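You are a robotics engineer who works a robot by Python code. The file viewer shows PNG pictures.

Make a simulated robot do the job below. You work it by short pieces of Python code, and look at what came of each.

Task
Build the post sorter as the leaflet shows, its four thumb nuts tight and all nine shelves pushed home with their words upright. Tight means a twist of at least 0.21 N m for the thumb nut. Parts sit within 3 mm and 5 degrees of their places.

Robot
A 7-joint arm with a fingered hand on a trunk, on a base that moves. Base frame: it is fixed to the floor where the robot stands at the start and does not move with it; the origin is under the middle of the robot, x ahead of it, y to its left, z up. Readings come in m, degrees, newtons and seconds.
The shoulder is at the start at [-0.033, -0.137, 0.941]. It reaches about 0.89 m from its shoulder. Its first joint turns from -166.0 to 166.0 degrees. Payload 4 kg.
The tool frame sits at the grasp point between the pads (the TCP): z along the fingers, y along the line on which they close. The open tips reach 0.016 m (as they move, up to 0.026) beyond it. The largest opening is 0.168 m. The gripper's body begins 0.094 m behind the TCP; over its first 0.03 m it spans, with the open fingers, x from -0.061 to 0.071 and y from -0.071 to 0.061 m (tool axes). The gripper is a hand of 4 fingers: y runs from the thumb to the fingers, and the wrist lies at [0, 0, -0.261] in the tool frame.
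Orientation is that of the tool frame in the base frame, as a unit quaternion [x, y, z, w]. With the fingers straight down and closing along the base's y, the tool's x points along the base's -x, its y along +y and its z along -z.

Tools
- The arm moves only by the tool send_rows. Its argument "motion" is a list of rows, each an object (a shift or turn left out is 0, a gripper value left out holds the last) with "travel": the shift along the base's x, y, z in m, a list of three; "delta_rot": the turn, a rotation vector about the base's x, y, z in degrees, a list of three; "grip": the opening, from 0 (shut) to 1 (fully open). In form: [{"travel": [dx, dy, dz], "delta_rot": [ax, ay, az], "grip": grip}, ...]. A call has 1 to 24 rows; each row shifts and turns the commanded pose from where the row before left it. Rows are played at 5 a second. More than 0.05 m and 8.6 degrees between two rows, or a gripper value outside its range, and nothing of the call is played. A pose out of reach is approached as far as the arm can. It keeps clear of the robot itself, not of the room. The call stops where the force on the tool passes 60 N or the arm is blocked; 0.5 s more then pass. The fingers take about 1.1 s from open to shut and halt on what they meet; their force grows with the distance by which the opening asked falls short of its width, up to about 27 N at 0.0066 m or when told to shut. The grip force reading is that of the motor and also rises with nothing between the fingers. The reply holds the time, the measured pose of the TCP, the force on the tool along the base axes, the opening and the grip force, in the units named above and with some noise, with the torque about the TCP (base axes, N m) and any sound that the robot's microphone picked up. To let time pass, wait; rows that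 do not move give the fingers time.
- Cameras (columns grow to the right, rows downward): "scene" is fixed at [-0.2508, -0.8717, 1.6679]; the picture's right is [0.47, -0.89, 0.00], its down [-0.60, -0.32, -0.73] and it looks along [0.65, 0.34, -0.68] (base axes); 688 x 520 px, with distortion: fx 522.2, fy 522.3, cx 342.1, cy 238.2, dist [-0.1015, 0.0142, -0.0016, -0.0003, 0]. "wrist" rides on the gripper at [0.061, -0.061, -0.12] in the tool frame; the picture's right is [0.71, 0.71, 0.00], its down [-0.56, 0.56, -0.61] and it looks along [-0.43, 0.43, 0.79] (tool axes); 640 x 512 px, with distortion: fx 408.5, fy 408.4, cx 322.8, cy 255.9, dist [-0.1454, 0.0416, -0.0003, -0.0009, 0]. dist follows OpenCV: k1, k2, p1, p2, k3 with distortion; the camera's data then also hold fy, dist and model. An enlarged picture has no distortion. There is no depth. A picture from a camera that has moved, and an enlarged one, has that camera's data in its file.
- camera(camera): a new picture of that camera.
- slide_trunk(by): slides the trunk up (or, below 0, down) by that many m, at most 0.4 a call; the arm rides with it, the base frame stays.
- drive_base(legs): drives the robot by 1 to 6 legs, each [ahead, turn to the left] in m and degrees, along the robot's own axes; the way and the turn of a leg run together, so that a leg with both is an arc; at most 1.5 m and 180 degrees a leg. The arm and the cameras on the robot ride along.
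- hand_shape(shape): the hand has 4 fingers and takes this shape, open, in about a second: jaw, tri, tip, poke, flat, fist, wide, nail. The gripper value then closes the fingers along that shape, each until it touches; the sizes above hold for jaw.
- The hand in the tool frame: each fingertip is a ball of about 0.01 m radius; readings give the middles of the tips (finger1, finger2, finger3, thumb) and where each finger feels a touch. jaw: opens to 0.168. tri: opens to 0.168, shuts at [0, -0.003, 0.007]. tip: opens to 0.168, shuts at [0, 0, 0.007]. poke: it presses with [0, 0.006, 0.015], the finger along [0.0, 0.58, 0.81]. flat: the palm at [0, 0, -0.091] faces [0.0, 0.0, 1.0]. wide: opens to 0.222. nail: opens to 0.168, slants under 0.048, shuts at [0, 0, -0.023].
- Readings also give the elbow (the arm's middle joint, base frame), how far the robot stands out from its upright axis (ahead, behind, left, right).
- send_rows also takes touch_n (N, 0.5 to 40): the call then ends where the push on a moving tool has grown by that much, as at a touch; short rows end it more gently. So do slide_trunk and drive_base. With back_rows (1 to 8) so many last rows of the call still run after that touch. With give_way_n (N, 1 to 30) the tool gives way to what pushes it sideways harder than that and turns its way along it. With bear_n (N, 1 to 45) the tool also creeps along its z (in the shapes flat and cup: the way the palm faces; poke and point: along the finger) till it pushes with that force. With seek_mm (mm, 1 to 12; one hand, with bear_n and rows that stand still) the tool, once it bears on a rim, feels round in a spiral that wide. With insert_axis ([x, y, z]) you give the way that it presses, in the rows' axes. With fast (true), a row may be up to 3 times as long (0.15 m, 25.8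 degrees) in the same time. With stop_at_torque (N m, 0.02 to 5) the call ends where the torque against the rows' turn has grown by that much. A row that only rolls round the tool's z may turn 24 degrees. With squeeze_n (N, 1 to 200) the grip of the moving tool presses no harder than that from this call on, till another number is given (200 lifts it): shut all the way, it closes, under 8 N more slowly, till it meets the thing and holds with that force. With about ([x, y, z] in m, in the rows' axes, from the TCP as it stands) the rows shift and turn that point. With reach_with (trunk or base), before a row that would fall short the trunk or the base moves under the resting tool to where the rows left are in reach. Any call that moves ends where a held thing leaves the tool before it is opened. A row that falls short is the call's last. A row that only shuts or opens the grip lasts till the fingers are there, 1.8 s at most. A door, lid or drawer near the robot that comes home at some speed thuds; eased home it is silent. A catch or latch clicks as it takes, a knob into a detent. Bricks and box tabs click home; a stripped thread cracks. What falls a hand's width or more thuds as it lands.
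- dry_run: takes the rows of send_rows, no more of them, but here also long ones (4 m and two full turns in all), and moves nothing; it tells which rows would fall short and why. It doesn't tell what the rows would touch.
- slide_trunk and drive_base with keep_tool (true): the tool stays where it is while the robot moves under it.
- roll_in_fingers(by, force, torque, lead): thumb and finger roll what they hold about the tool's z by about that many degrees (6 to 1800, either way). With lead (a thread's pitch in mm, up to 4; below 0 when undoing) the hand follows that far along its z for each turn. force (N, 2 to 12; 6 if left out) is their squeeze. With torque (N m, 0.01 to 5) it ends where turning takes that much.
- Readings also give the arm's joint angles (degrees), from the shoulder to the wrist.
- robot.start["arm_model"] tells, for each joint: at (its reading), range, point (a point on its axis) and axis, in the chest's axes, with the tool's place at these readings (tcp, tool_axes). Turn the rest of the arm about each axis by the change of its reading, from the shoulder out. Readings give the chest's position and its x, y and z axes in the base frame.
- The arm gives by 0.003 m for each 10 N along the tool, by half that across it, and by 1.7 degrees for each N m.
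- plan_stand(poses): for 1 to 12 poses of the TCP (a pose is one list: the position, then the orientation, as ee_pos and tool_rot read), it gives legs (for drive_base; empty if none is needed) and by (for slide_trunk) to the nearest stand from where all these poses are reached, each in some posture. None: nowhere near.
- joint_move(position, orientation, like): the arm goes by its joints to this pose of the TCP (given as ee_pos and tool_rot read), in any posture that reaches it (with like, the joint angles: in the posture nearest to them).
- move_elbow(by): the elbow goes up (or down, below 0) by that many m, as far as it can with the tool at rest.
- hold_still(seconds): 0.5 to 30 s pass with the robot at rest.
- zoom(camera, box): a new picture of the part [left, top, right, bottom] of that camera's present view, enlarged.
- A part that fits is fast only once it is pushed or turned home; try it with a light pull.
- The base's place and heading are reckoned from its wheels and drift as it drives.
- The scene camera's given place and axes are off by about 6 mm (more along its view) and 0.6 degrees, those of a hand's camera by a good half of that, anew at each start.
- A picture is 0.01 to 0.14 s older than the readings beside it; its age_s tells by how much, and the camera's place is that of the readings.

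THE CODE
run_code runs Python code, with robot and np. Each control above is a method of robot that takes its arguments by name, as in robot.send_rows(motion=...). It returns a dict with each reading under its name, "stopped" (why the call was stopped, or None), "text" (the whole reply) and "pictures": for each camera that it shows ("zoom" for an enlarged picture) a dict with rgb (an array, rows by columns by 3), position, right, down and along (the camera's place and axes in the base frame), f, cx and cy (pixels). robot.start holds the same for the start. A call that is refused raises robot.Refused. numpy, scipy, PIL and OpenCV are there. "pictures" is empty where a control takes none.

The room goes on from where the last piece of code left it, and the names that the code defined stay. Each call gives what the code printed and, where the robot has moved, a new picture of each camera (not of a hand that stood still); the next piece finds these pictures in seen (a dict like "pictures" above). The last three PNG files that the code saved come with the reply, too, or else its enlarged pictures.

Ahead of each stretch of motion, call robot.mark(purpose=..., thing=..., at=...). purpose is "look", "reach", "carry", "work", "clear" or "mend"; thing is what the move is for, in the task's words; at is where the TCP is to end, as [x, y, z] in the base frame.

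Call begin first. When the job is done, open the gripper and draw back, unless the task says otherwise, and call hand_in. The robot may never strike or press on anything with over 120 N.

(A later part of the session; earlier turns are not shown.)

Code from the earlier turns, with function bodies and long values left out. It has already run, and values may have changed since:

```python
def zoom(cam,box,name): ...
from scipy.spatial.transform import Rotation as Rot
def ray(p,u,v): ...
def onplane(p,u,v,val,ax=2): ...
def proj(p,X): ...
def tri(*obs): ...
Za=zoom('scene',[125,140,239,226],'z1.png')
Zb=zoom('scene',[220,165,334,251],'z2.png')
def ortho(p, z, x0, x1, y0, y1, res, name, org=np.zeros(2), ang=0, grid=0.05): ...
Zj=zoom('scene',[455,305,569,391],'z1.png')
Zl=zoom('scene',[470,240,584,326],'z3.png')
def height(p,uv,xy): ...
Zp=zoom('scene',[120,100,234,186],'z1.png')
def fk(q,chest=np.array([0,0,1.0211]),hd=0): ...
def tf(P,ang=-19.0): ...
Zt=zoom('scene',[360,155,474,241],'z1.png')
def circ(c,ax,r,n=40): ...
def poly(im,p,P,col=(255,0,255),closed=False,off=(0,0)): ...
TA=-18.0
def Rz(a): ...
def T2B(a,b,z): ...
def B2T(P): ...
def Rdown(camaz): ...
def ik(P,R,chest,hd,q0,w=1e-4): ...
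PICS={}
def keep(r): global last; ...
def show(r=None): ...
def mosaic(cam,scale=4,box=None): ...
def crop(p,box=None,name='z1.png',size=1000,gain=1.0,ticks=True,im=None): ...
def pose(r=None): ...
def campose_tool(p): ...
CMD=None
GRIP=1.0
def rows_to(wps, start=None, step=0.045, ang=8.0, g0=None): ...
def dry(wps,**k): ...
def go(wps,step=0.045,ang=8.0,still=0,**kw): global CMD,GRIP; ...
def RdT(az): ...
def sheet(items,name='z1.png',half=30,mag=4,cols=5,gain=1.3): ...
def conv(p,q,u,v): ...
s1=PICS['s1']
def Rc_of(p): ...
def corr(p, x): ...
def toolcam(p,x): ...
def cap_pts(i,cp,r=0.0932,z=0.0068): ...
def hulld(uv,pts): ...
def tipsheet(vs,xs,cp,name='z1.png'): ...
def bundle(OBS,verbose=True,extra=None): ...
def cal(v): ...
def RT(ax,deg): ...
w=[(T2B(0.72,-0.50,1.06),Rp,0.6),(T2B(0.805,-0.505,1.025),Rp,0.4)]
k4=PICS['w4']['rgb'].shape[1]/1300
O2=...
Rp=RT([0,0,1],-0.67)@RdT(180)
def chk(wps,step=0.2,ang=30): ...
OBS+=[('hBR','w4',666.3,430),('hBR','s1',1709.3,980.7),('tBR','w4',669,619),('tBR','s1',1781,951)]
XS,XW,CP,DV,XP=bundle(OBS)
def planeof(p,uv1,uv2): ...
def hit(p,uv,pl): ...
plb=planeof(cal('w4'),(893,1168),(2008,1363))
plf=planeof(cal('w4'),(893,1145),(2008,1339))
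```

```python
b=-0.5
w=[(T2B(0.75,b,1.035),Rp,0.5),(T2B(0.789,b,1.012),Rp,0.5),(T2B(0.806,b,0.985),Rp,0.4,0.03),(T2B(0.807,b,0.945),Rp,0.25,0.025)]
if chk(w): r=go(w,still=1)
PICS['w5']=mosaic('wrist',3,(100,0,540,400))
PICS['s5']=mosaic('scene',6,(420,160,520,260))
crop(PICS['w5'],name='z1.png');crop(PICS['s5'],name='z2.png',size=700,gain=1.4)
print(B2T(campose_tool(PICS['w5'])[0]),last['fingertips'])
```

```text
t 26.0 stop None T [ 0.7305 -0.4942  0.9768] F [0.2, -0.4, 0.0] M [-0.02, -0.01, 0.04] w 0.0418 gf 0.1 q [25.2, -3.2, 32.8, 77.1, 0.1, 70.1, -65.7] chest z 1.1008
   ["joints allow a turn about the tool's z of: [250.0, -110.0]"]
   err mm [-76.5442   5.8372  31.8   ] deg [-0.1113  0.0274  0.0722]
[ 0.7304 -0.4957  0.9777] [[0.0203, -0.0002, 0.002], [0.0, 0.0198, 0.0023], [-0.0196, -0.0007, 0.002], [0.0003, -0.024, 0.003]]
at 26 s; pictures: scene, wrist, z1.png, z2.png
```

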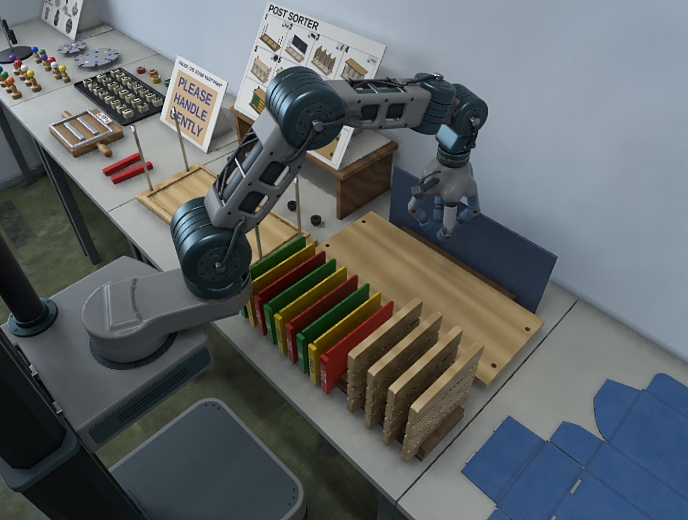

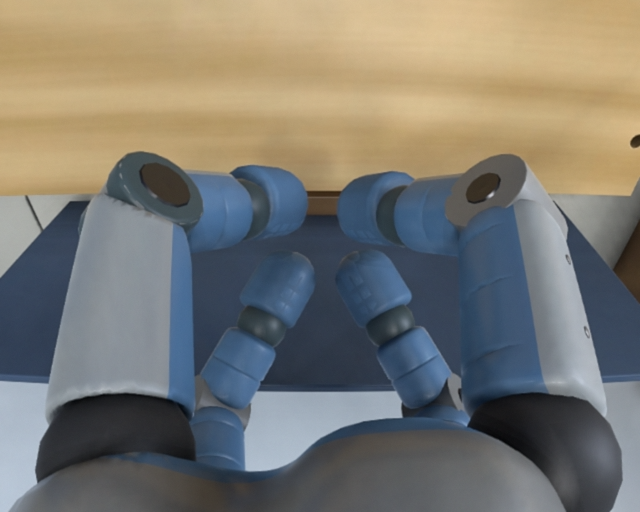

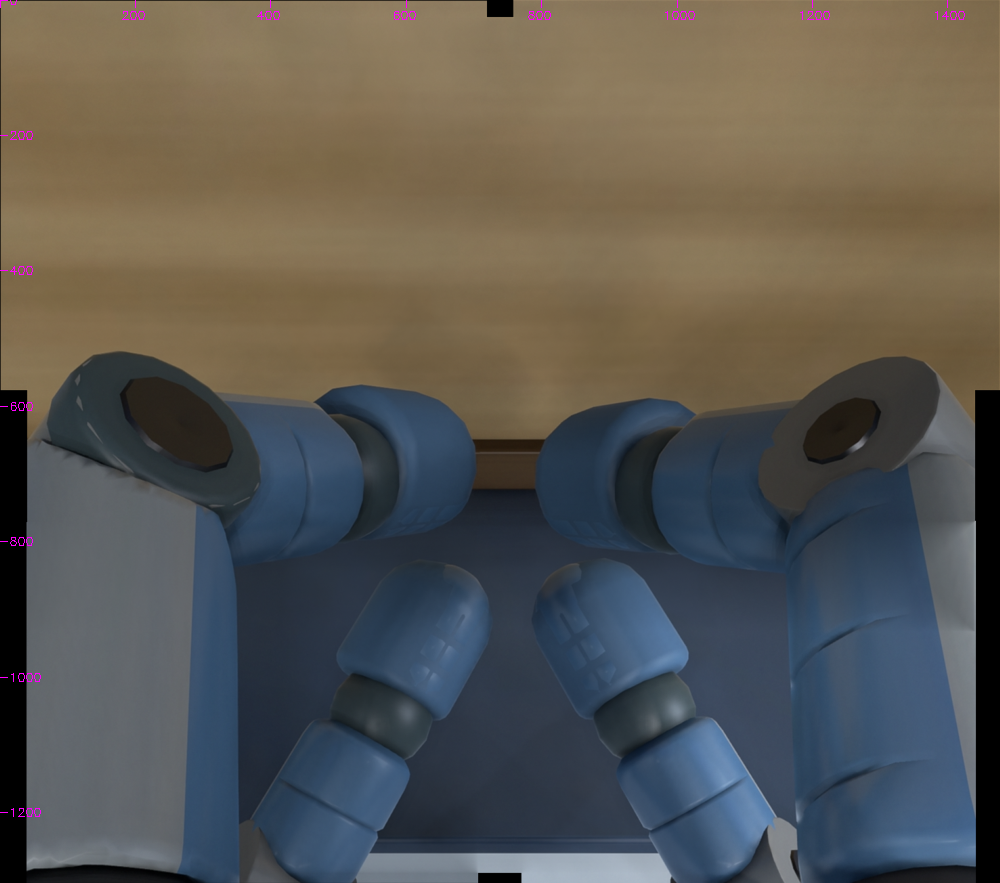

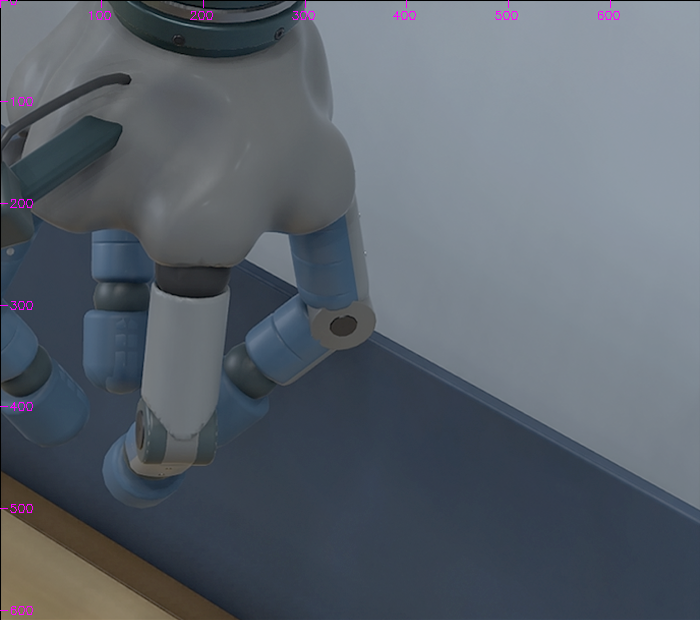

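```python
def go(wps,step=0.045,ang=8.0,still=0,check=True,**kw):
    global CMD,GRIP
    if check and not chk(wps): raise RuntimeError('not in reach')
    rows,end,g=rows_to(wps,step=step,ang=ang);rows+=[{'travel':[0,0,0]}]*still
    bad=False
    for i in range(0,len(rows),24):
        r=keep(robot.send_rows(motion=rows[i:i+24],**kw))
        bad=bool(r['stopped']) or 'out of reach' in r['text'] or 'commanded pose is now' in r['text']
        if bad: break
    P,R=pose(r);GRIP=g;CMD=None if (bad or np.linalg.norm(P-end[0])>0.012) else end
    show(r);extra(r)
    print('   err mm',(B2T(P-end[0])*1000).round(1),'deg',B2T(np.degrees(Rot.from_matrix(R@end[1].T).as_rotvec())).round(2),'tips',r['fingertips'])
    return r
def extra(r):
    ex=[l for l in r['text'].split('\n') if l.split(':')[0] not in ('clock','ee_pos','tool_rot','contact_force','torque','gripper_width','grip_force','shape','fingertips','joint angles','elbow','trunk travel left (down, up)','robot x, y, heading','stands out','chest position','chest axes','stops so far',"joints allow a turn about the tool's z of")]
    if ex:print('  ',ex)
CMD=None
r=keep(robot.hold_still(seconds=0.5));show(r);print(r['fingertips'])
for b in (-0.5,-0.485,-0.47,-0.455):
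    print(b,chk([(T2B(0.745,b,1.012),Rp,0.5),(T2B(0.785,b,1.008),Rp,0.5),(T2B(0.807,b,0.985),Rp,0.4),(T2B(0.807,b,0.945),Rp,0.4),(T2B(0.807,b,0.99),Rp,0.4),(T2B(0.76,b,1.01),Rp,0.4),(T2B(0.66,-0.45,1.01),Rp,0.4),(T2B(0.66,0,1.01),Rp,0.4),(T2B(0.59,0,0.96),Rp,0.4)]))
k5=PICS['w5']['rgb'].shape[1]/1000
print([B2T(onplane(cal('w5'),u*k5,v*k5,z)) for z in (0.98,0.985) for u,v in ((500,838),(500,853))])
pl5=planeof(cal('w5'),(400*k5,853*k5),(600*k5,853*k5));print(B2T(hit(cal('w4'),(1450,1265.5),pl5)),B2T(hit(cal('w3'),(1450,1670),pl5)))
```

```text
t 26.5 stop None T [ 0.7305 -0.4942  0.9769] F [0.0, -0.4, 0.5] M [0.0, 0.02, 0.01] w 0.0405 gf 0.0 q [25.2, -3.2, 32.8, 77.1, 0.2, 70.1, -65.7] chest z 1.1008
[[0.0301, -0.0004, 0.0073], [0.0002, 0.0305, 0.0073], [-0.0298, 0.0, 0.0065], [0.0004, -0.0297, 0.0073]]
-0.5 True
-0.485 True
-0.47 True
-0.455 True
[array([ 0.8077, -0.4992,  0.98  ]), array([ 0.8137, -0.4993,  0.98  ]), array([ 0.8003, -0.4991,  0.985 ]), array([ 0.8061, -0.4992,  0.985 ])]
[ 0.8113 -0.5235  0.9814] [ 0.7773 -0.4118  1.0045]
at 27 s; pictures: scene, wrist
```

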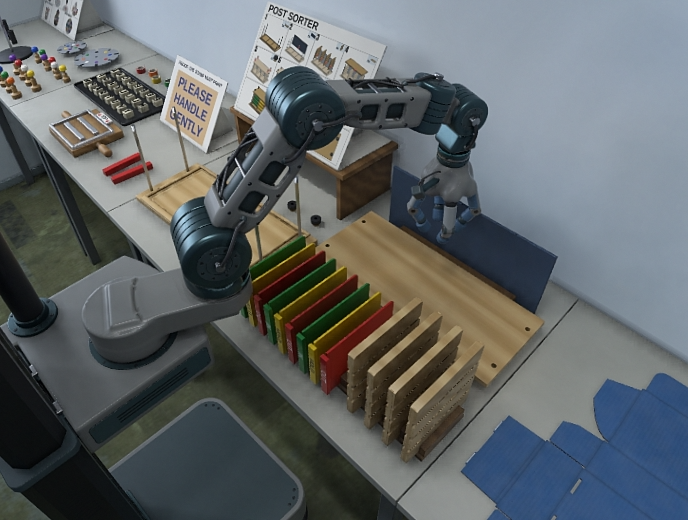

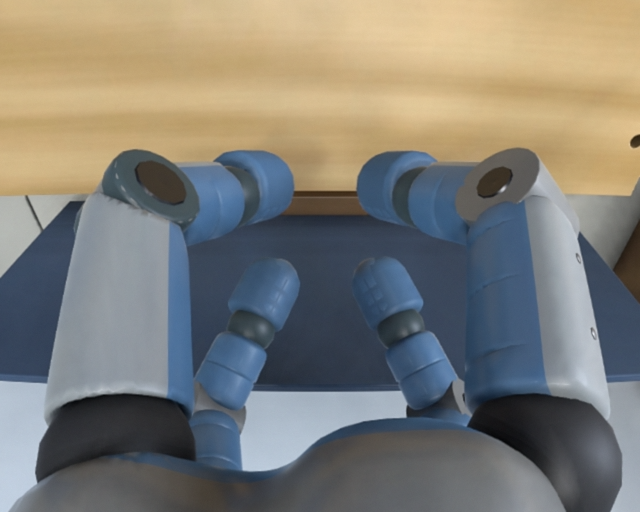

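```python
b=-0.497
w=[(T2B(0.745,b,1.012),Rp,0.45),(T2B(0.787,b,1.008),Rp,0.45),(T2B(0.8075,b,0.985),Rp,0.45,0.03),(T2B(0.8085,b,0.945),Rp,0.3,0.02)]
r=go(w,still=2)
PICS['w6']=mosaic('wrist',3,(100,0,540,400))
crop(PICS['w6'],name='z1.png')
```

```text
t 29.1 stop None T [ 0.8116 -0.4982  0.9413] F [-0.5, -0.7, -0.7] M [0.0, 0.02, 0.01] w 0.05 gf 0.0 q [35.3, -18.4, 61.7, 33.1, -3.8, 85.0, -56.2] chest z 1.0977
   ['mean force: [0.88, 0.79, -0.57]']
   err mm [ 3.1 -1.2 -3.7] deg [ 0.31 -0.19 -0.18] tips [[0.0336, -0.0002, 0.0062], [-0.0002, 0.0339, 0.0063], [-0.034, 0.0006, 0.0057], [0.0002, -0.0341, 0.0073]]
at 29 s; pictures: scene, wrist, z1.png
```

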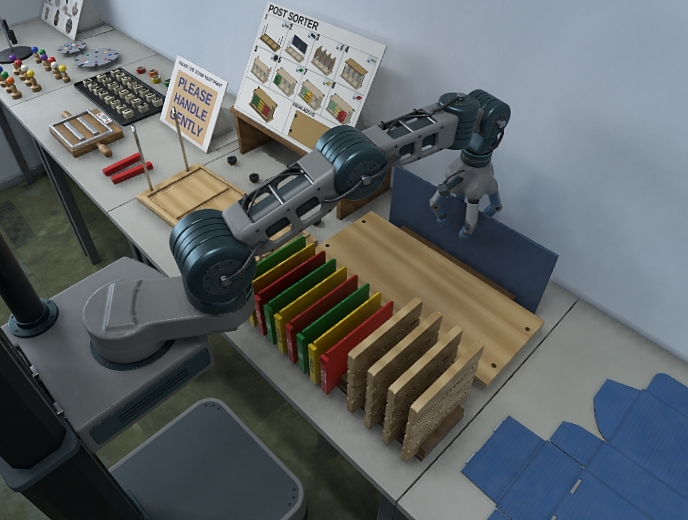

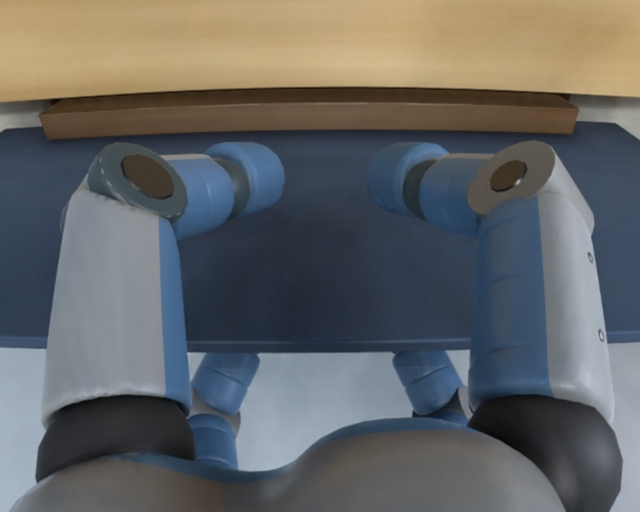

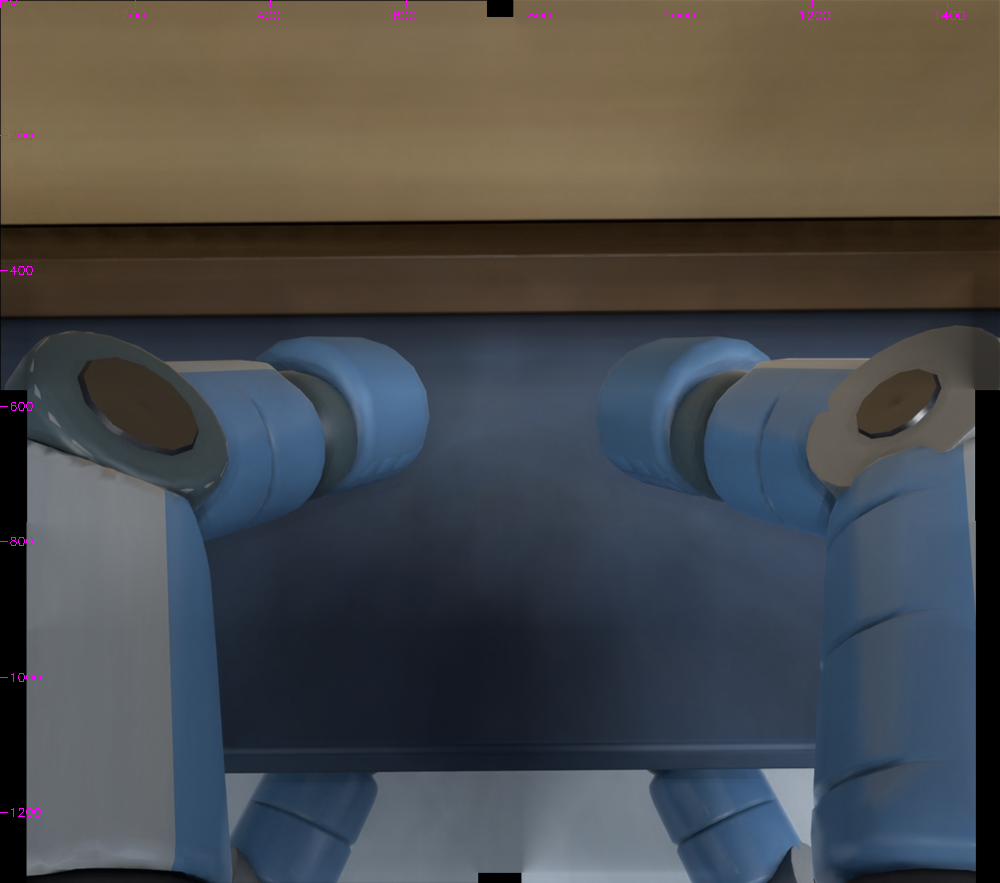

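```python
k6=PICS['w6']['rgb'].shape[1]/1000
c6=cal('w6')
print(B2T(campose_tool(PICS['w6'])[0]))
print([B2T(onplane(c6,u*k6,v*k6,0.9814)) for u,v in ((240,750),(240,773),(800,743),(800,767))])
print(B2T(hit(c6,(500*k6,770*k6),pl5)),B2T(hit(c6,(500*k6,770*k6),plb)))
print('holder edge',[B2T(onplane(c6,u*k6,v*k6,0.834)) for u,v in ((10,317),(990,308))],'top edge',[B2T(onplane(c6,u*k6,v*k6,0.8475)) for u,v in ((10,225),(990,217))])
```

```text
[ 0.8104 -0.4996  0.9396]
[array([ 0.808 , -0.5371,  0.9814]), array([ 0.8129, -0.5382,  0.9814]), array([ 0.8084, -0.4611,  0.9814]), array([ 0.8135, -0.4601,  0.9814])]
[ 0.8207 -0.5021  0.9754] [ 0.8074 -0.5018  0.9859]
holder edge [array([ 0.8029, -0.6352,  0.834 ]), array([ 0.8059, -0.3684,  0.834 ])] top edge [array([ 0.7754, -0.6182,  0.8475]), array([ 0.7783, -0.384 ,  0.8475])]
at 29 s; pictures: none, as the robot has not moved
```

```python
def grip(g,still=1,**kw):
    global GRIP
    r=keep(robot.send_rows(motion=[{'grip':g}]+[{'grip':g}]*still,**kw));GRIP=g;show(r);extra(r);print('   tips',r['fingertips']);return r
r=grip(0.0,still=2)
```

```text
t 32.2 stop None T [ 0.812  -0.4984  0.9414] F [-0.8, -0.4, 0.0] M [0.0, 0.01, 0.04] w 0.0118 gf 26.7 q [35.0, -18.0, 61.9, 32.8, -4.0, 85.1, -56.1] chest z 1.0977
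   ['mean force: [0.1, -0.12, 0.07]', 'touch: [[0.0088, 0.0034, 0.0041], [0.0043, 0.0101, 0.0051], [-0.0101, -0.0042, 0.0054], [-0.0039, -0.0072, 0.0047]]']
   tips [[0.0127, -0.0007, 0.0057], [0.0004, 0.0144, 0.0045], [-0.0144, 0.0004, 0.0066], [0.0001, -0.0118, 0.0046]]
at 32 s; pictures: scene, wrist
```

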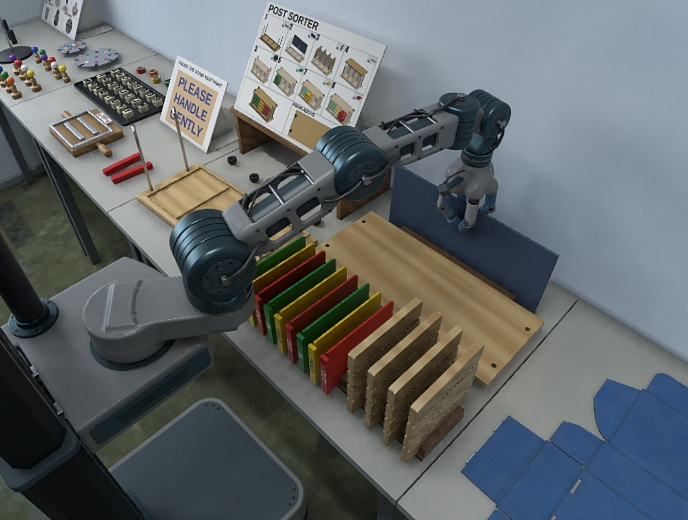

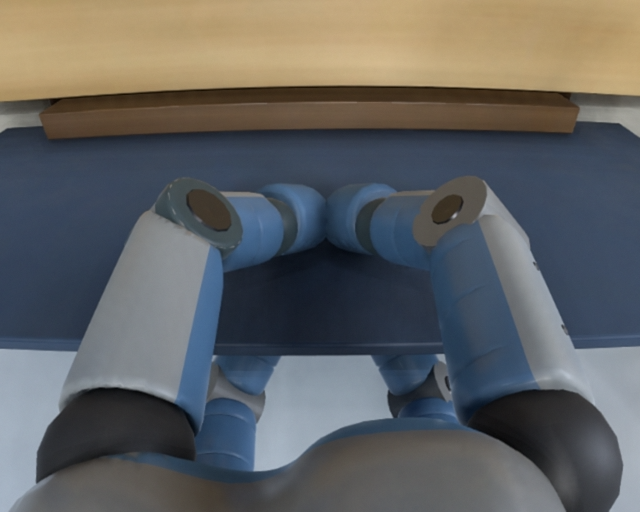

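```python
robot.mark(purpose='carry',thing='back panel',at=T2B(0.595,0.0,0.94).round(3).tolist())
r=go([(T2B(0.8085,b,0.992),Rp,None,0.016),(T2B(0.77,-0.48,1.012),Rp,None,0.025)],still=3)
```

```text
t 34.3 stop None T [ 0.771  -0.4824  1.0093] F [0.2, 0.0, -2.7] M [0.01, -0.03, -0.01] w 0.0118 gf 26.5 q [14.5, 8.7, 40.8, 56.7, -3.1, 82.6, -63.4] chest z 1.0962
   ['mean force: [-0.19, 0.47, -3.11]', 'touch: [[0.007, 0.0041, 0.0047], [0.0043, 0.0092, 0.0049], [-0.0101, -0.0038, 0.0047], [-0.0035, -0.0072, 0.0048]]']
   err mm [ 1.  -2.4 -2.7] deg [ 0.33 -0.08  0.07] tips [[0.0127, -0.0007, 0.0057], [0.0004, 0.0144, 0.0045], [-0.0134, 0.0004, 0.0047], [0.0001, -0.0118, 0.0046]]
at 34 s; pictures: scene, wrist
```

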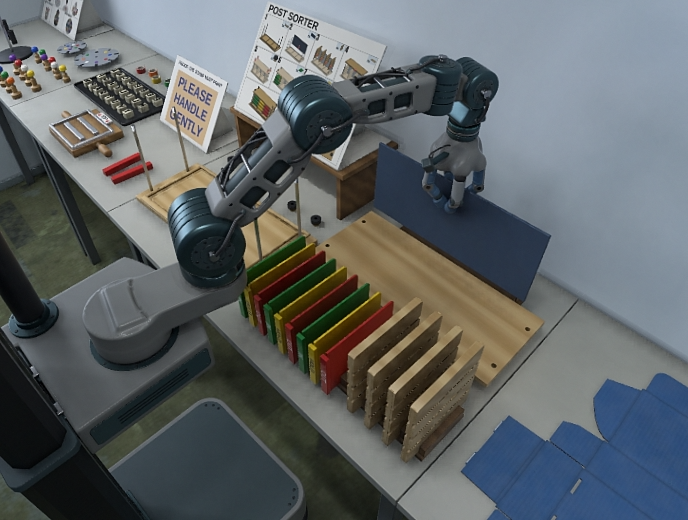

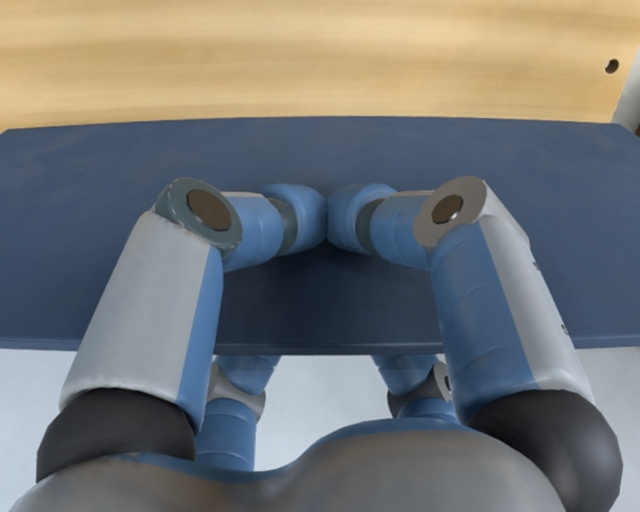

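```python
PICS['w7']=mosaic('wrist',4,(0,30,640,400))
PICS['s7']=mosaic('scene',6,(360,130,560,320))
crop(PICS['w7'],name='z1.png',size=1300,gain=1.3);crop(PICS['s7'],name='z2.png',gain=1.4)
ZT=0.803
cZa,cZb,cZp=corr(Za,XS),corr(Zb,XS),corr(Zp,XS)
for zt in (0.803,):
    b_=onplane(cZa,78,361,zt);print(B2T(b_),height(cZa,(70,336),b_))
    zb=zt+0.0145
    print('corners',[B2T(onplane(p,u,v,zb)) for p,u,v in((cZa,70,336),(cZa,442,145),(cZb,588,451))])
    rFL=onplane(cZa,167,305,zb);rBL=onplane(cZa,383,190,zb);print('rods',B2T(rFL),B2T(rBL),height(cZp,(81,153),rFL),height(cZp,(326,49),rBL))
    zr=height(cZp,(81,153),rFL)[0]
    print([B2T(onplane(p,*uv,zr)) for p,uv in((cZp,(81,153)),(cZp,(326,49)),(cZb,(203,229)),(cZb,(460,71)))])
    print('pads',[B2T(onplane(p,u,v,zb+0.005)) for p,u,v in((cZa,467,188),(cZa,626,290),(cZa,648,305),(cZb,55,138),(cZb,78,152),(cZb,255,266),(cZb,279,281),(cZb,468,401))])
    print('rail',[B2T(onplane(p,u,v,zb+0.005)) for p,u,v in((cZa,452,163),(cZa,466,156),(cZb,545,414),(cZb,528,424))])
print('stand',[B2T(onplane(cal('s1'),u*1.977,v*1.977,z)) for u,v,z in((485,183,0.94),(255,43,0.94))],height(cal('s1'),(485*1.977,183*1.977),XP['leg']))
```

```text
[0.4059 0.2357 0.803 ] (np.float64(0.8172536942180286), np.float64(0.0001448257157375484))
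corners [array([0.4059, 0.2353, 0.8175]), array([0.6089, 0.2462, 0.8175]), array([ 0.6333, -0.2289,  0.8175])]
rods [0.4486 0.2254 0.8175] [0.5678 0.234  0.8175] (np.float64(1.0183675640476104), np.float64(0.0007710502779823726)) (np.float64(1.0171468086808209), np.float64(3.0580960806148545e-05))
[array([0.4479, 0.2257, 1.0184]), array([0.5668, 0.2319, 1.0184]), array([ 0.4723, -0.2223,  1.0184]), array([ 0.5911, -0.2153,  1.0184])]
pads [array([0.5939, 0.2009, 0.8225]), array([0.6004, 0.0832, 0.8225]), array([0.6008, 0.0671, 0.8225]), array([0.6003, 0.0824, 0.8225]), array([0.6015, 0.067 , 0.8225]), array([ 0.6077, -0.0498,  0.8225]), array([ 0.6087, -0.0647,  0.8225]), array([ 0.6154, -0.1772,  0.8225])]
rail [array([0.6004, 0.2233, 0.8225]), array([0.6085, 0.2236, 0.8225]), array([ 0.6323, -0.2048,  0.8225]), array([ 0.6235, -0.2044,  0.8225])]
stand [array([ 0.74  , -0.2069,  0.94  ]), array([0.7447, 0.2481, 0.94  ])] (np.float64(0.9394964278163553), np.float64(0.004977450766245314))
at 34 s; pictures: z1.png, z2.png
```

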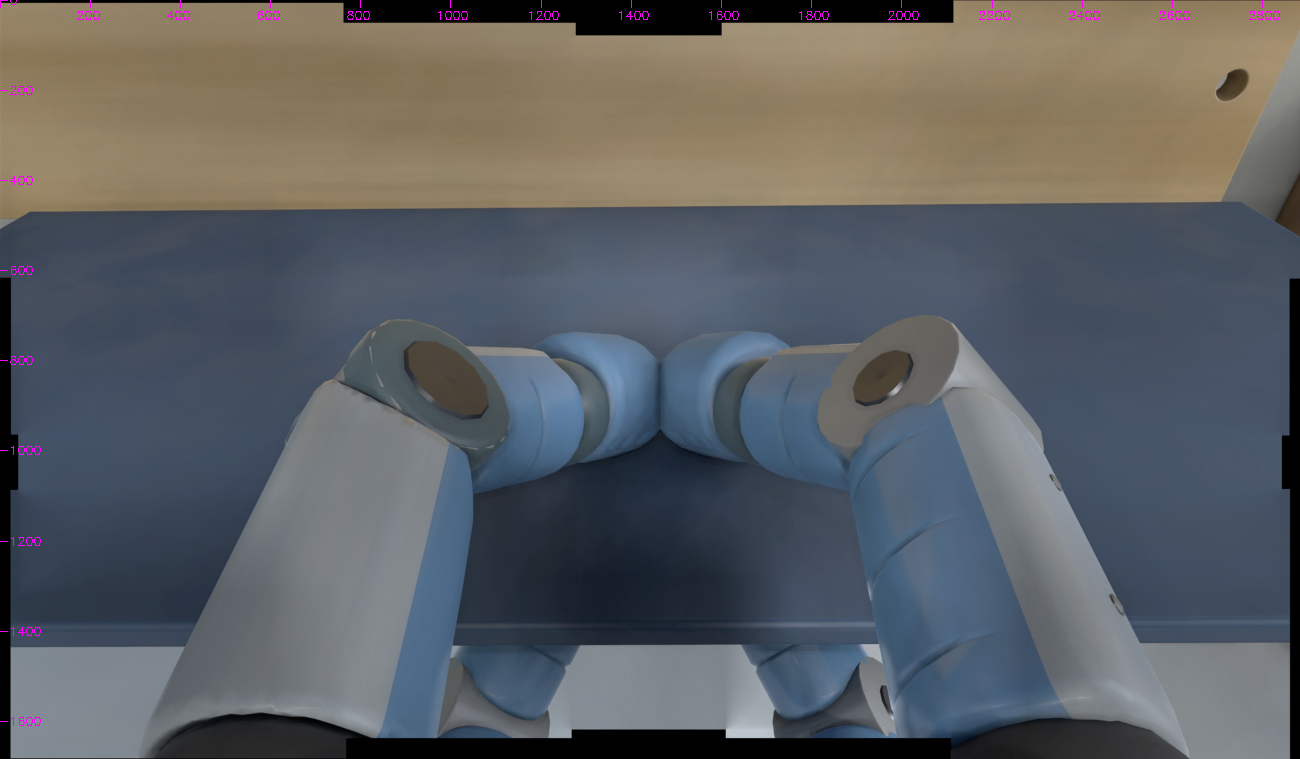

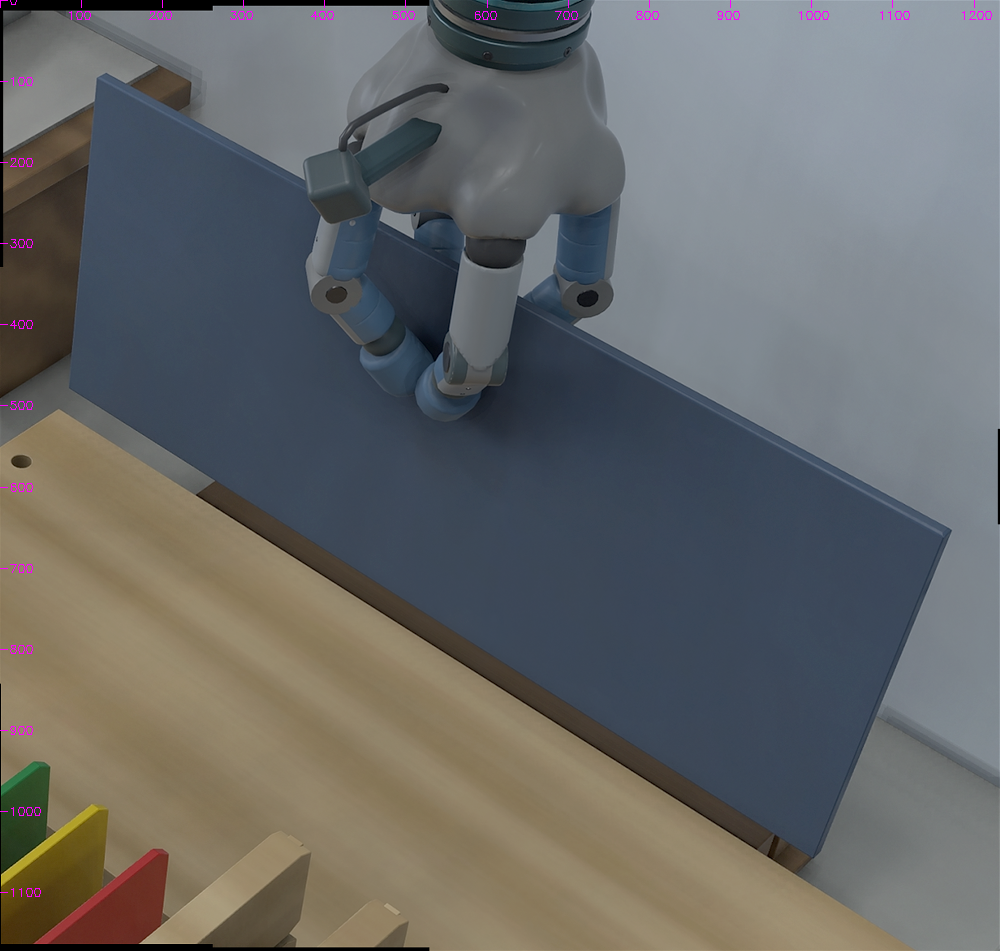

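```python
Rs=RT([0,0,1],3.1)@RdT(180)
w=[(T2B(0.70,-0.465,1.012),Rp,None,0.035),(T2B(0.668,-0.42,1.012),Rp,None),(T2B(0.662,-0.08,1.012),RT([0,0,1],2)@RdT(180),None),(T2B(0.645,-0.01,1.012),Rs,None,0.035),(T2B(0.62,0.018,1.008),Rs,None,0.02)]
r=go(w,still=3)
PICS['w8']=mosaic('wrist',4,(0,0,640,220))
PICS['s8']=mosaic('scene',6,(125,90,340,270))
crop(PICS['w8'],name='z1.png',size=1500,gain=1.2);crop(PICS['s8'],name='z2.png',gain=1.2)
```

```text
t 39.0 stop None T [0.6239 0.0149 1.0052] F [-0.3, 0.2, -3.4] M [0.02, -0.01, -0.03] w 0.0119 gf 27.4 q [-31.3, 2.3, 14.0, 98.7, -0.4, 66.8, -17.6] chest z 1.0969
   ['mean force: [-0.13, -0.04, -2.88]', 'touch: [[0.0068, 0.0038, 0.0054], [0.004, 0.0091, 0.0049], [-0.0092, -0.0039, 0.006], [-0.0041, -0.0071, 0.0053]]']
   err mm [ 3.9 -3.1 -2.8] deg [ 0.29 -0.3  -0.2 ] tips [[0.0127, -0.0007, 0.0057], [-0.0005, 0.0132, 0.005], [-0.0124, 0.0004, 0.0048], [0.0, -0.0105, 0.0046]]
at 39 s; pictures: scene, wrist, z1.png, z2.png
```

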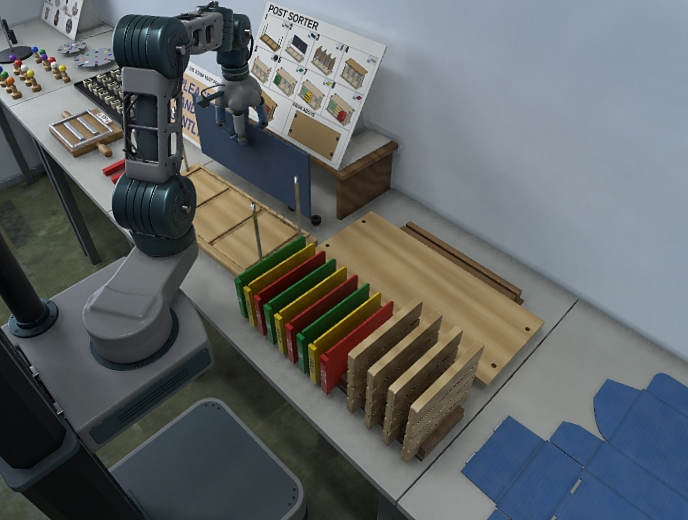

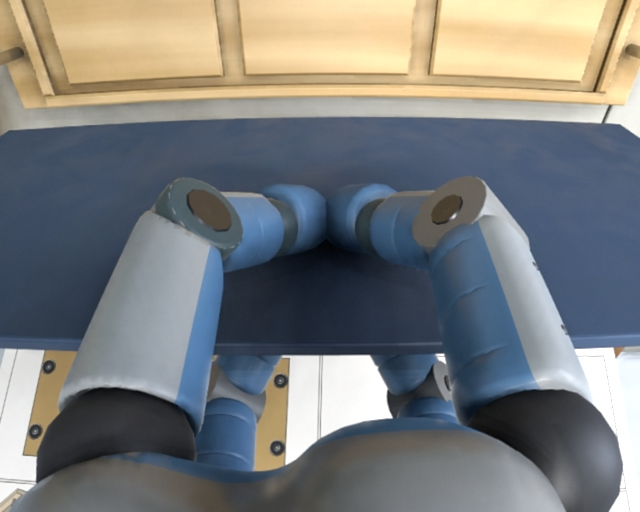

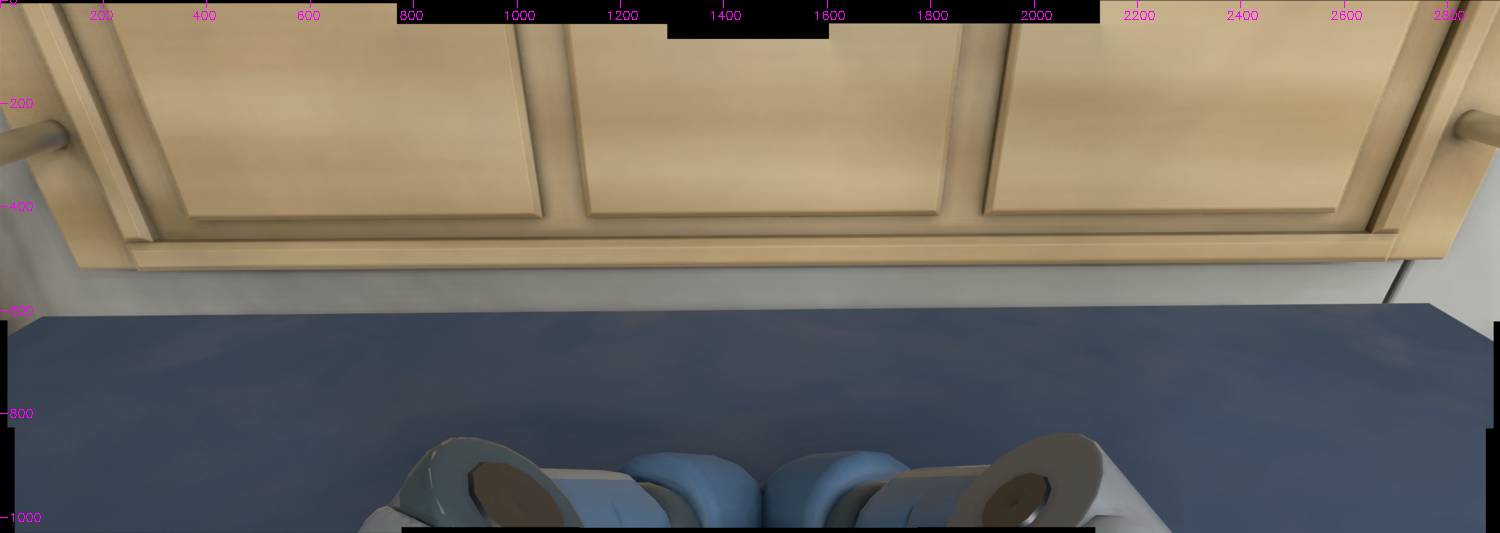

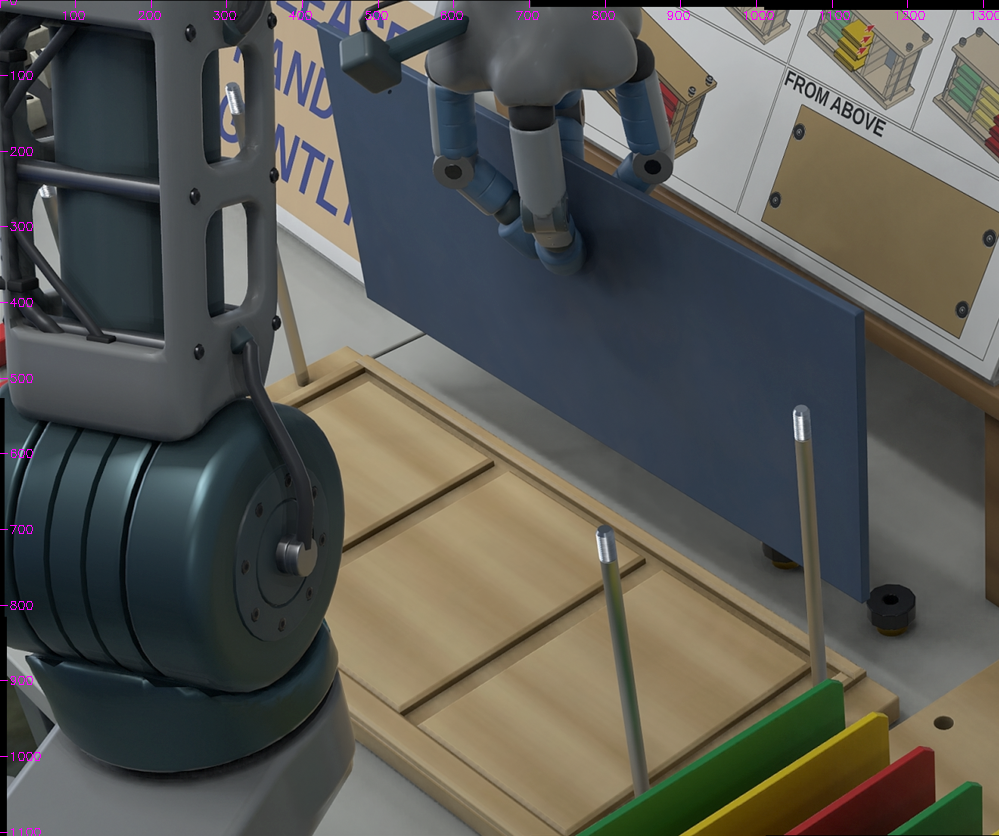

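```python
k8=PICS['w8']['rgb'].shape[1]/1500;ks=PICS['s8']['rgb'].shape[1]/999;k7=PICS['s7']['rgb'].shape[1]/1000;kw7=PICS['w7']['rgb'].shape[1]/1300
O3=[('BL','w8',1443*k8,258*k8),('BL','s8',347*ks,346*ks),('BR','w8',79*k8,267*k8),('BR','s8',898*ks,698*ks),
('rL','w8',1387*k8,260*k8),('rL','s8',366*ks,354*ks),('rR','w8',137*k8,270*k8),('rR','s8',865*ks,670*ks),
('p1L','w8',1335*k8,209*k8),('p1L','s8',369*ks,380*ks),('p2L','w8',937*k8,212*k8),('p2L','s8',511*ks,472*ks),('p3L','w8',535*k8,214*k8),('p3L','s8',664*ks,569*ks),
('p3R','w8',190*k8,216*k8),('p3R','s8',808*ks,660*ks),
('qL','w8',1429*k8,303*k8),('qL','s8',367*ks,296*ks),('qR','w8',43*k8,317*k8),('qR','s8',861*ks,603*ks),
('q7L','w7',1241*kw7,202*kw7),('q7L','s7',69*k7,388*k7),('q7R','w7',30*kw7,212*kw7),('q7R','s7',815*k7,858*k7),
('tqR','s8',856*ks,316*ks),('tq7R','s7',944*k7,535*k7),('tq7L','s7',99*k7,78*k7),('hBL','w7',1232*kw7,85*kw7)]
sheet(O3,cols=6,half=25)
```

```text
at 39 s; pictures: z1.png
```

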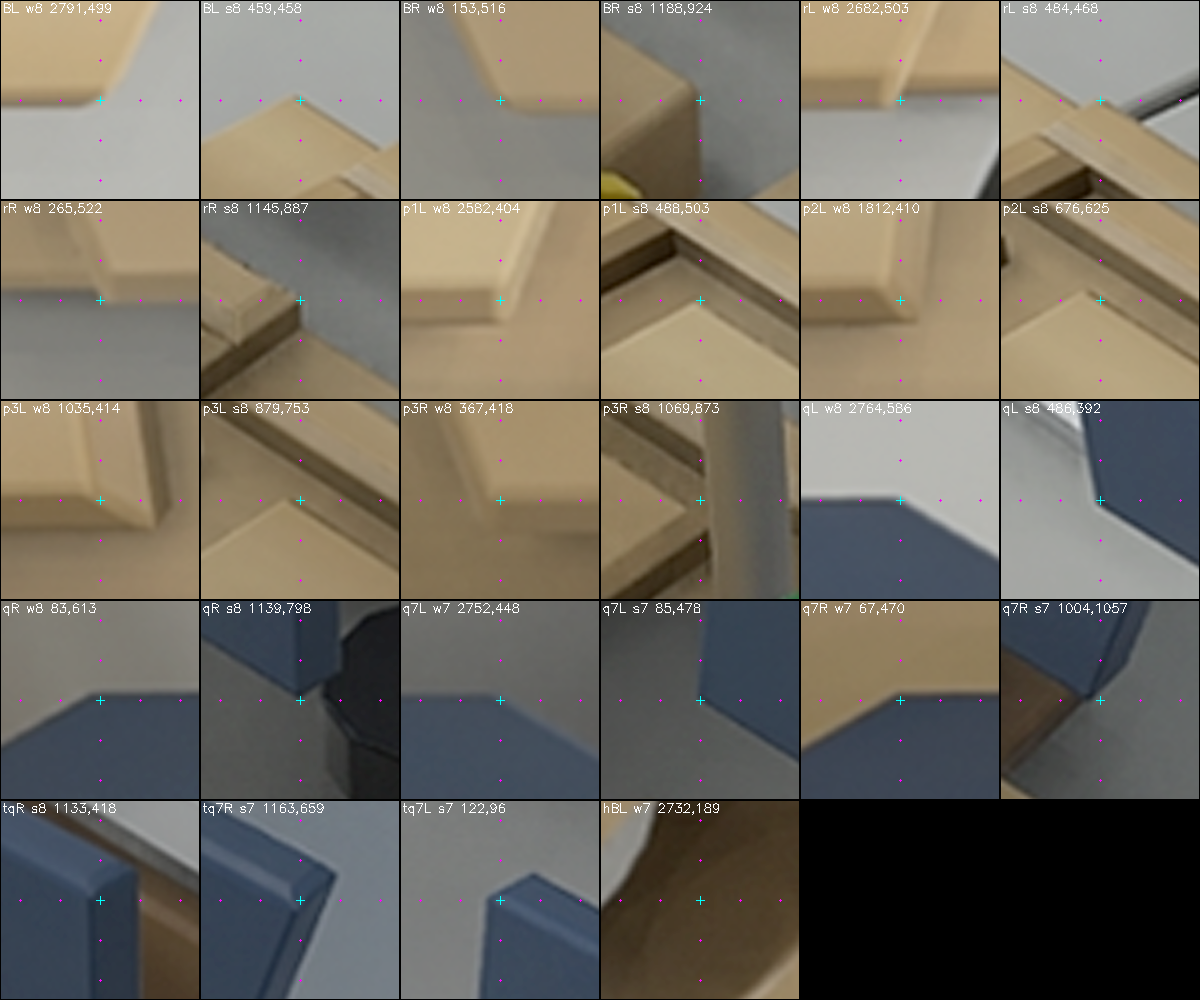

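```python
OBS+=[('p1L','w8',2581,401),('p1L','s8',487,503.5),('p2L','w8',1807,407),('p2L','s8',673,622.5),('p3L','w8',1032,412),('p3L','s8',876,752.5),('p3R','w8',368,417),('p3R','s8',1067,873),
('BL','w8',2789,496),('BL','s8',458,456.5),('BR','w8',155,514),('BR','s8',1185,921),('qL','w8',2764,585),('qL','s8',485,392),('qR','w8',81.5,611),('qR','s8',1139,797),
('q7L','w7',2752,446.5),('q7L','s7',84.5,478),('q7R','w7',66.5,468),('q7R','s7',1001,1057),('hBL','w7',2732,189)]
def ex1(X):
    zs=np.array([X[k][2] for k in('p1L','p2L','p3L','p3R')]);zt=np.array([X[k][2] for k in('hBL','hBR','hFL','tBL','tBR')])
    return np.r_[(zs-zs.mean())/0.0004,(zt-zt.mean())/0.0005,(X['BL'][2]-X['BR'][2])/0.0005,(X['BL'][2]-X['leg'][2]-0.0143)/0.001,(np.linalg.norm(X['qL']-X['qR'])-np.linalg.norm(X['q7L']-X['q7R']))/0.0005]
XS,XW,CP,DV,XP=bundle(OBS,extra=ex1)
for k,v in (('qL','w8'),('qR','w8'),('q7L','w7'),('q7R','w7')):
    P,R=campose_tool(corr(PICS[v],DV[v]));print(k,Rz(45)@(R.T@(XP[k]-P)))
crop(PICS['w8'],(1700,330,2000,600),'z1.png',700,1.0);crop(PICS['w8'],(2500,300,2850,620),'z2.png',700);crop(PICS['w8'],(50,300,450,640),'z3.png',700)
```

```text
cost 26.931608720663547 
xs [-0.0017  0.0055 -0.0037  0.0051  0.015   0.0042] 
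xw [-0.0011 -0.0057  0.0007 -0.0044 -0.0002  0.004 ] sd [0.0003 0.0007 0.0003 0.0017 0.0018 0.0012] 
cap [ 0.012   0.0086  0.0079 -0.0146 16.5045]
w1 [-0.4373  0.6983 -0.0288  0.6119 -1.6116 -0.914 ]
w2 [-0.0037 -0.3994 -0.1515 -1.1545  0.2204  0.3441]
w3 [-0.4285  0.0736  0.1157 -2.1797 -1.5313  0.8102]
w4 [ 0.5099 -0.5363  0.0328  2.1467  2.0639  2.1232]
w7 [ 0.0995 -0.0183 -0.29    0.5299  0.8622 -0.6485]
w8 [-0.1173  0.0865  0.0692 -0.418   0.1716 -0.6593]
BL [0.6124 0.2554 0.8135] [1.3 1.6 1.1] []
BR [ 0.6374 -0.2232  0.8134] [0.9 0.9 1. ] []
b4L [ 0.3651 -0.3737  0.9251] [1.6 1.2 2. ] []
b6L [ 0.3635 -0.4365  0.9265] [0.9 0.7 1.4] []
b9L [ 0.3623 -0.5286  0.9263] [0.7 0.5 1.3] []
b9R [ 0.3627 -0.5435  0.9258] [0.7 0.5 1.3] []
hBL [ 0.7382 -0.2808  0.8451] [1.  0.8 1.1] []
hBR [ 0.7323 -0.7326  0.8457] [1.  0.9 1.2] []
hFL [ 0.6186 -0.2797  0.8453] [0.9 0.9 1.2] []
hoL [ 0.8079 -0.3486  0.8328] [2.6 0.8 2.5] []
hoR [ 0.8028 -0.6664  0.8331] [1.8 1.  2.1] []
leg [ 0.7392 -0.2007  0.7992] [1.4 1.  1.3] []
p1L [0.597  0.2054 0.8199] [1.1 1.3 1. ] []
p2L [0.6041 0.0721 0.8199] [0.9 0.9 1. ] []
p3L [ 0.611  -0.061   0.8199] [0.8 0.8 1. ] []
p3R [ 0.6171 -0.1747  0.8201] [0.8 0.9 1. ] []
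pTL [ 0.8095 -0.3013  0.9812] [4.5 1.2 3.1] []
q7L [ 0.768  -0.2828  0.8755] [1.2 1.  1.4] []
q7R [ 0.7645 -0.6966  0.8714] [0.9 0.8 1.1] []
qL [0.6106 0.2119 0.8714] [1.1 1.4 1.4] []
qR [ 0.635  -0.2013  0.8666] [0.8 0.8 0.9] []
tBL [ 0.7809 -0.2664  0.8453] [1.3 0.9 1.2] []
tBR [ 0.7747 -0.7477  0.8451] [1.1 1.  1.2] []
tips [ 1.5  0.3 -0.4  2.4 -0.2  0.1  1.1 -0.1 -1.  -0.1  0.2 -2.1 -1.   0.3  0.2 -1.9]
qL [0.0046 0.1987 0.1348]
qR [ 0.0014 -0.2152  0.1374]
q7L [0.0046 0.1987 0.1356]
q7R [ 0.0025 -0.2151  0.1367]
at 39 s; pictures: z1.png, z2.png, z3.png
```

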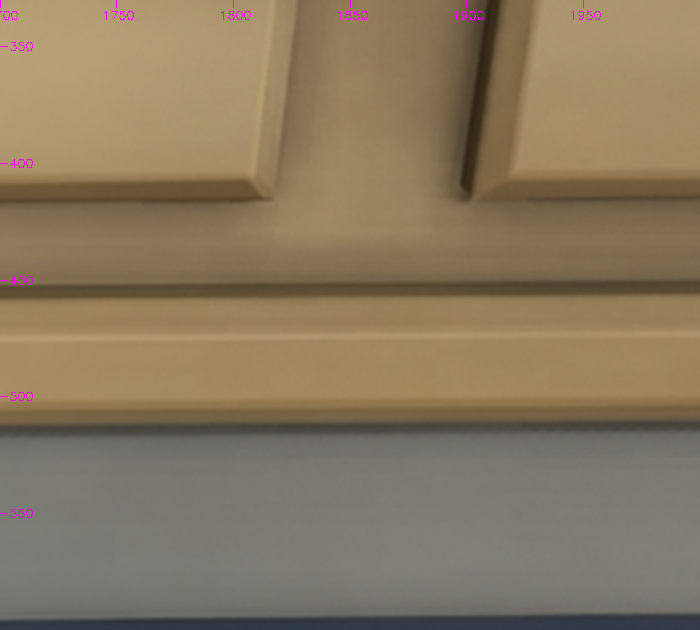

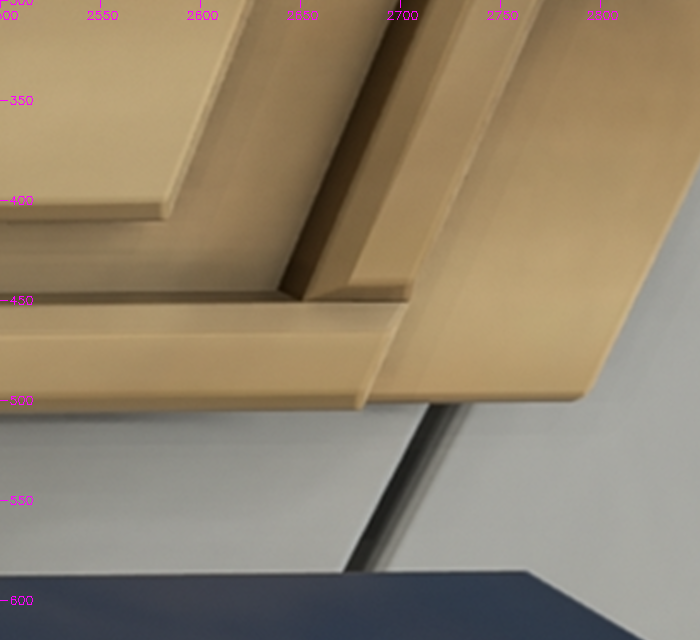

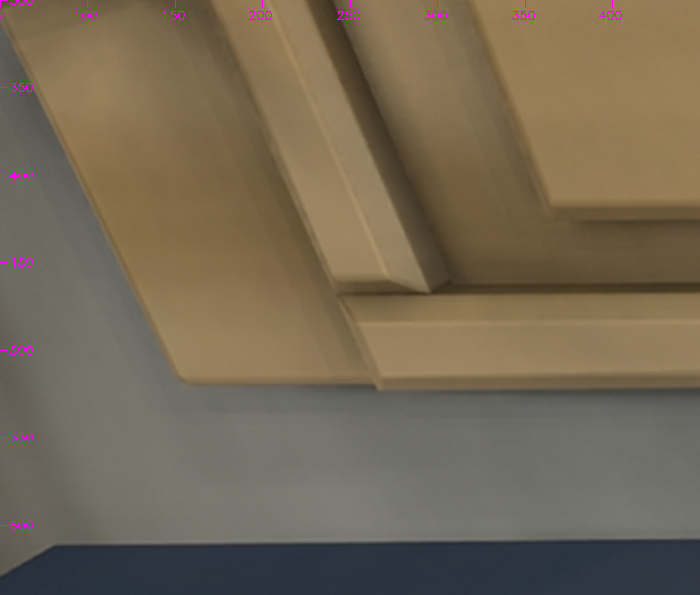

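```python
c8=cal('w8')
gl=onplane(c8,2638,446,0.814);gr=onplane(c8,311,462,0.814)
SA=np.degrees(np.arctan2(*(XP['p3R']-XP['p1L'])[[1,0]]))+90;print('angle',SA-TA,np.degrees(np.arctan2(*(gr-gl)[[1,0]]))+90-TA,np.degrees(np.arctan2(*(XP['BR']-XP['BL'])[[1,0]]))+90-TA)
SO=(XP['BL']+XP['BR'])/2-Rz(SA)@np.array([0.1005,0,0]);SO[2]=0
def B2S(P): return ((np.atleast_2d(P)-SO)@Rz(SA)).squeeze()
def S2B(u,v,z): return SO+Rz(SA)@np.array([u,v,z])
print('SO',B2T(SO))
for n,u,v,z in (('gl',2638,446,.814),('gr',311,462,.814),('rail bot',1850,452,.814),('rail ch',1850,456,.8175),('rail top',1850,473,.82),('pad top',1780,407,.82),('pad ch',1780,415,.8175),('p2L ch',1817,414,.8175),('p1R bot',1897,410,.814),('p1R ch',1903,414,.8175),('p1R top',1920,405,.82),('rodL',2838,243,.814),('rodR',108,260,.814)):
    print(n,B2S(onplane(c8,u,v,z)))
for k in ('p1L','p2L','p3L','p3R','BL','BR','qL','qR'):print(k,B2S(XP[k]))
cs8=cal('s8')
print('front',[B2S(onplane(p,u,v,z)) for p,u,v,z in((corr(Za,XS),70,336,.814),(corr(Za,XS),160,353,.82),(corr(Za,XS),313,463,.82),(corr(Za,XS),337,483,.82))])
print('rod tops',[B2S(onplane(corr(p,XS),*uv,1.016)) for p,uv in((Zp,(81,153)),(Zp,(326,49)),(Zb,(203,229)),(Zb,(460,71)))])
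print('thick',B2S(onplane(cs8,1139,797,0.8666)),B2S(onplane(cs8,1149,790,0.8666)),height(cs8,(1131,417),XP['qR']))
```

```text
angle 3.0330762682880135 2.999662261551734 2.9877985486671577
SO [0.5246 0.0108 0.    ]
gl [0.0917 0.2077 0.814 ]
gr [ 0.0914 -0.2071  0.814 ]
rail bot [0.0917 0.0668 0.814 ]
rail ch [0.0914 0.0661 0.8175]
rail top [0.0936 0.0659 0.82  ]
pad top [0.0826 0.0523 0.82  ]
pad ch [0.0845 0.0529 0.8175]
p2L ch [0.0844 0.0593 0.8175]
p1R bot [0.0847 0.0741 0.814 ]
p1R ch [0.0845 0.0743 0.8175]
p1R top [0.0825 0.0764 0.82  ]
rodL [0.0598 0.2269 0.814 ]
rodR [ 0.0594 -0.2265  0.814 ]
p1L [0.0826 0.1905 0.8199]
p2L [0.0827 0.057  0.8199]
p3L [ 0.0826 -0.0763  0.8199]
p3R [ 0.0826 -0.1902  0.8201]
BL [0.1007 0.2396 0.8135]
BR [ 0.1003 -0.2396  0.8134]
qL [0.0965 0.1963 0.8714]
qR [ 0.099  -0.2176  0.8666]
front [array([-0.1039,  0.2369,  0.814 ]), array([-0.0868,  0.1886,  0.82  ]), array([-0.0853,  0.0749,  0.82  ]), array([-0.0861,  0.0564,  0.82  ])]
rod tops [array([-0.0623,  0.2246,  1.016 ]), array([0.0575, 0.2244, 1.016 ]), array([-0.0623, -0.2271,  1.016 ]), array([ 0.0572, -0.2266,  1.016 ])]
thick [ 0.0989 -0.2176  0.8666] [ 0.1046 -0.2176  0.8666] (np.float64(1.0431441005965438), np.float64(0.003360425198802945))
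at 39 s; pictures: none, as the robot has not moved
```

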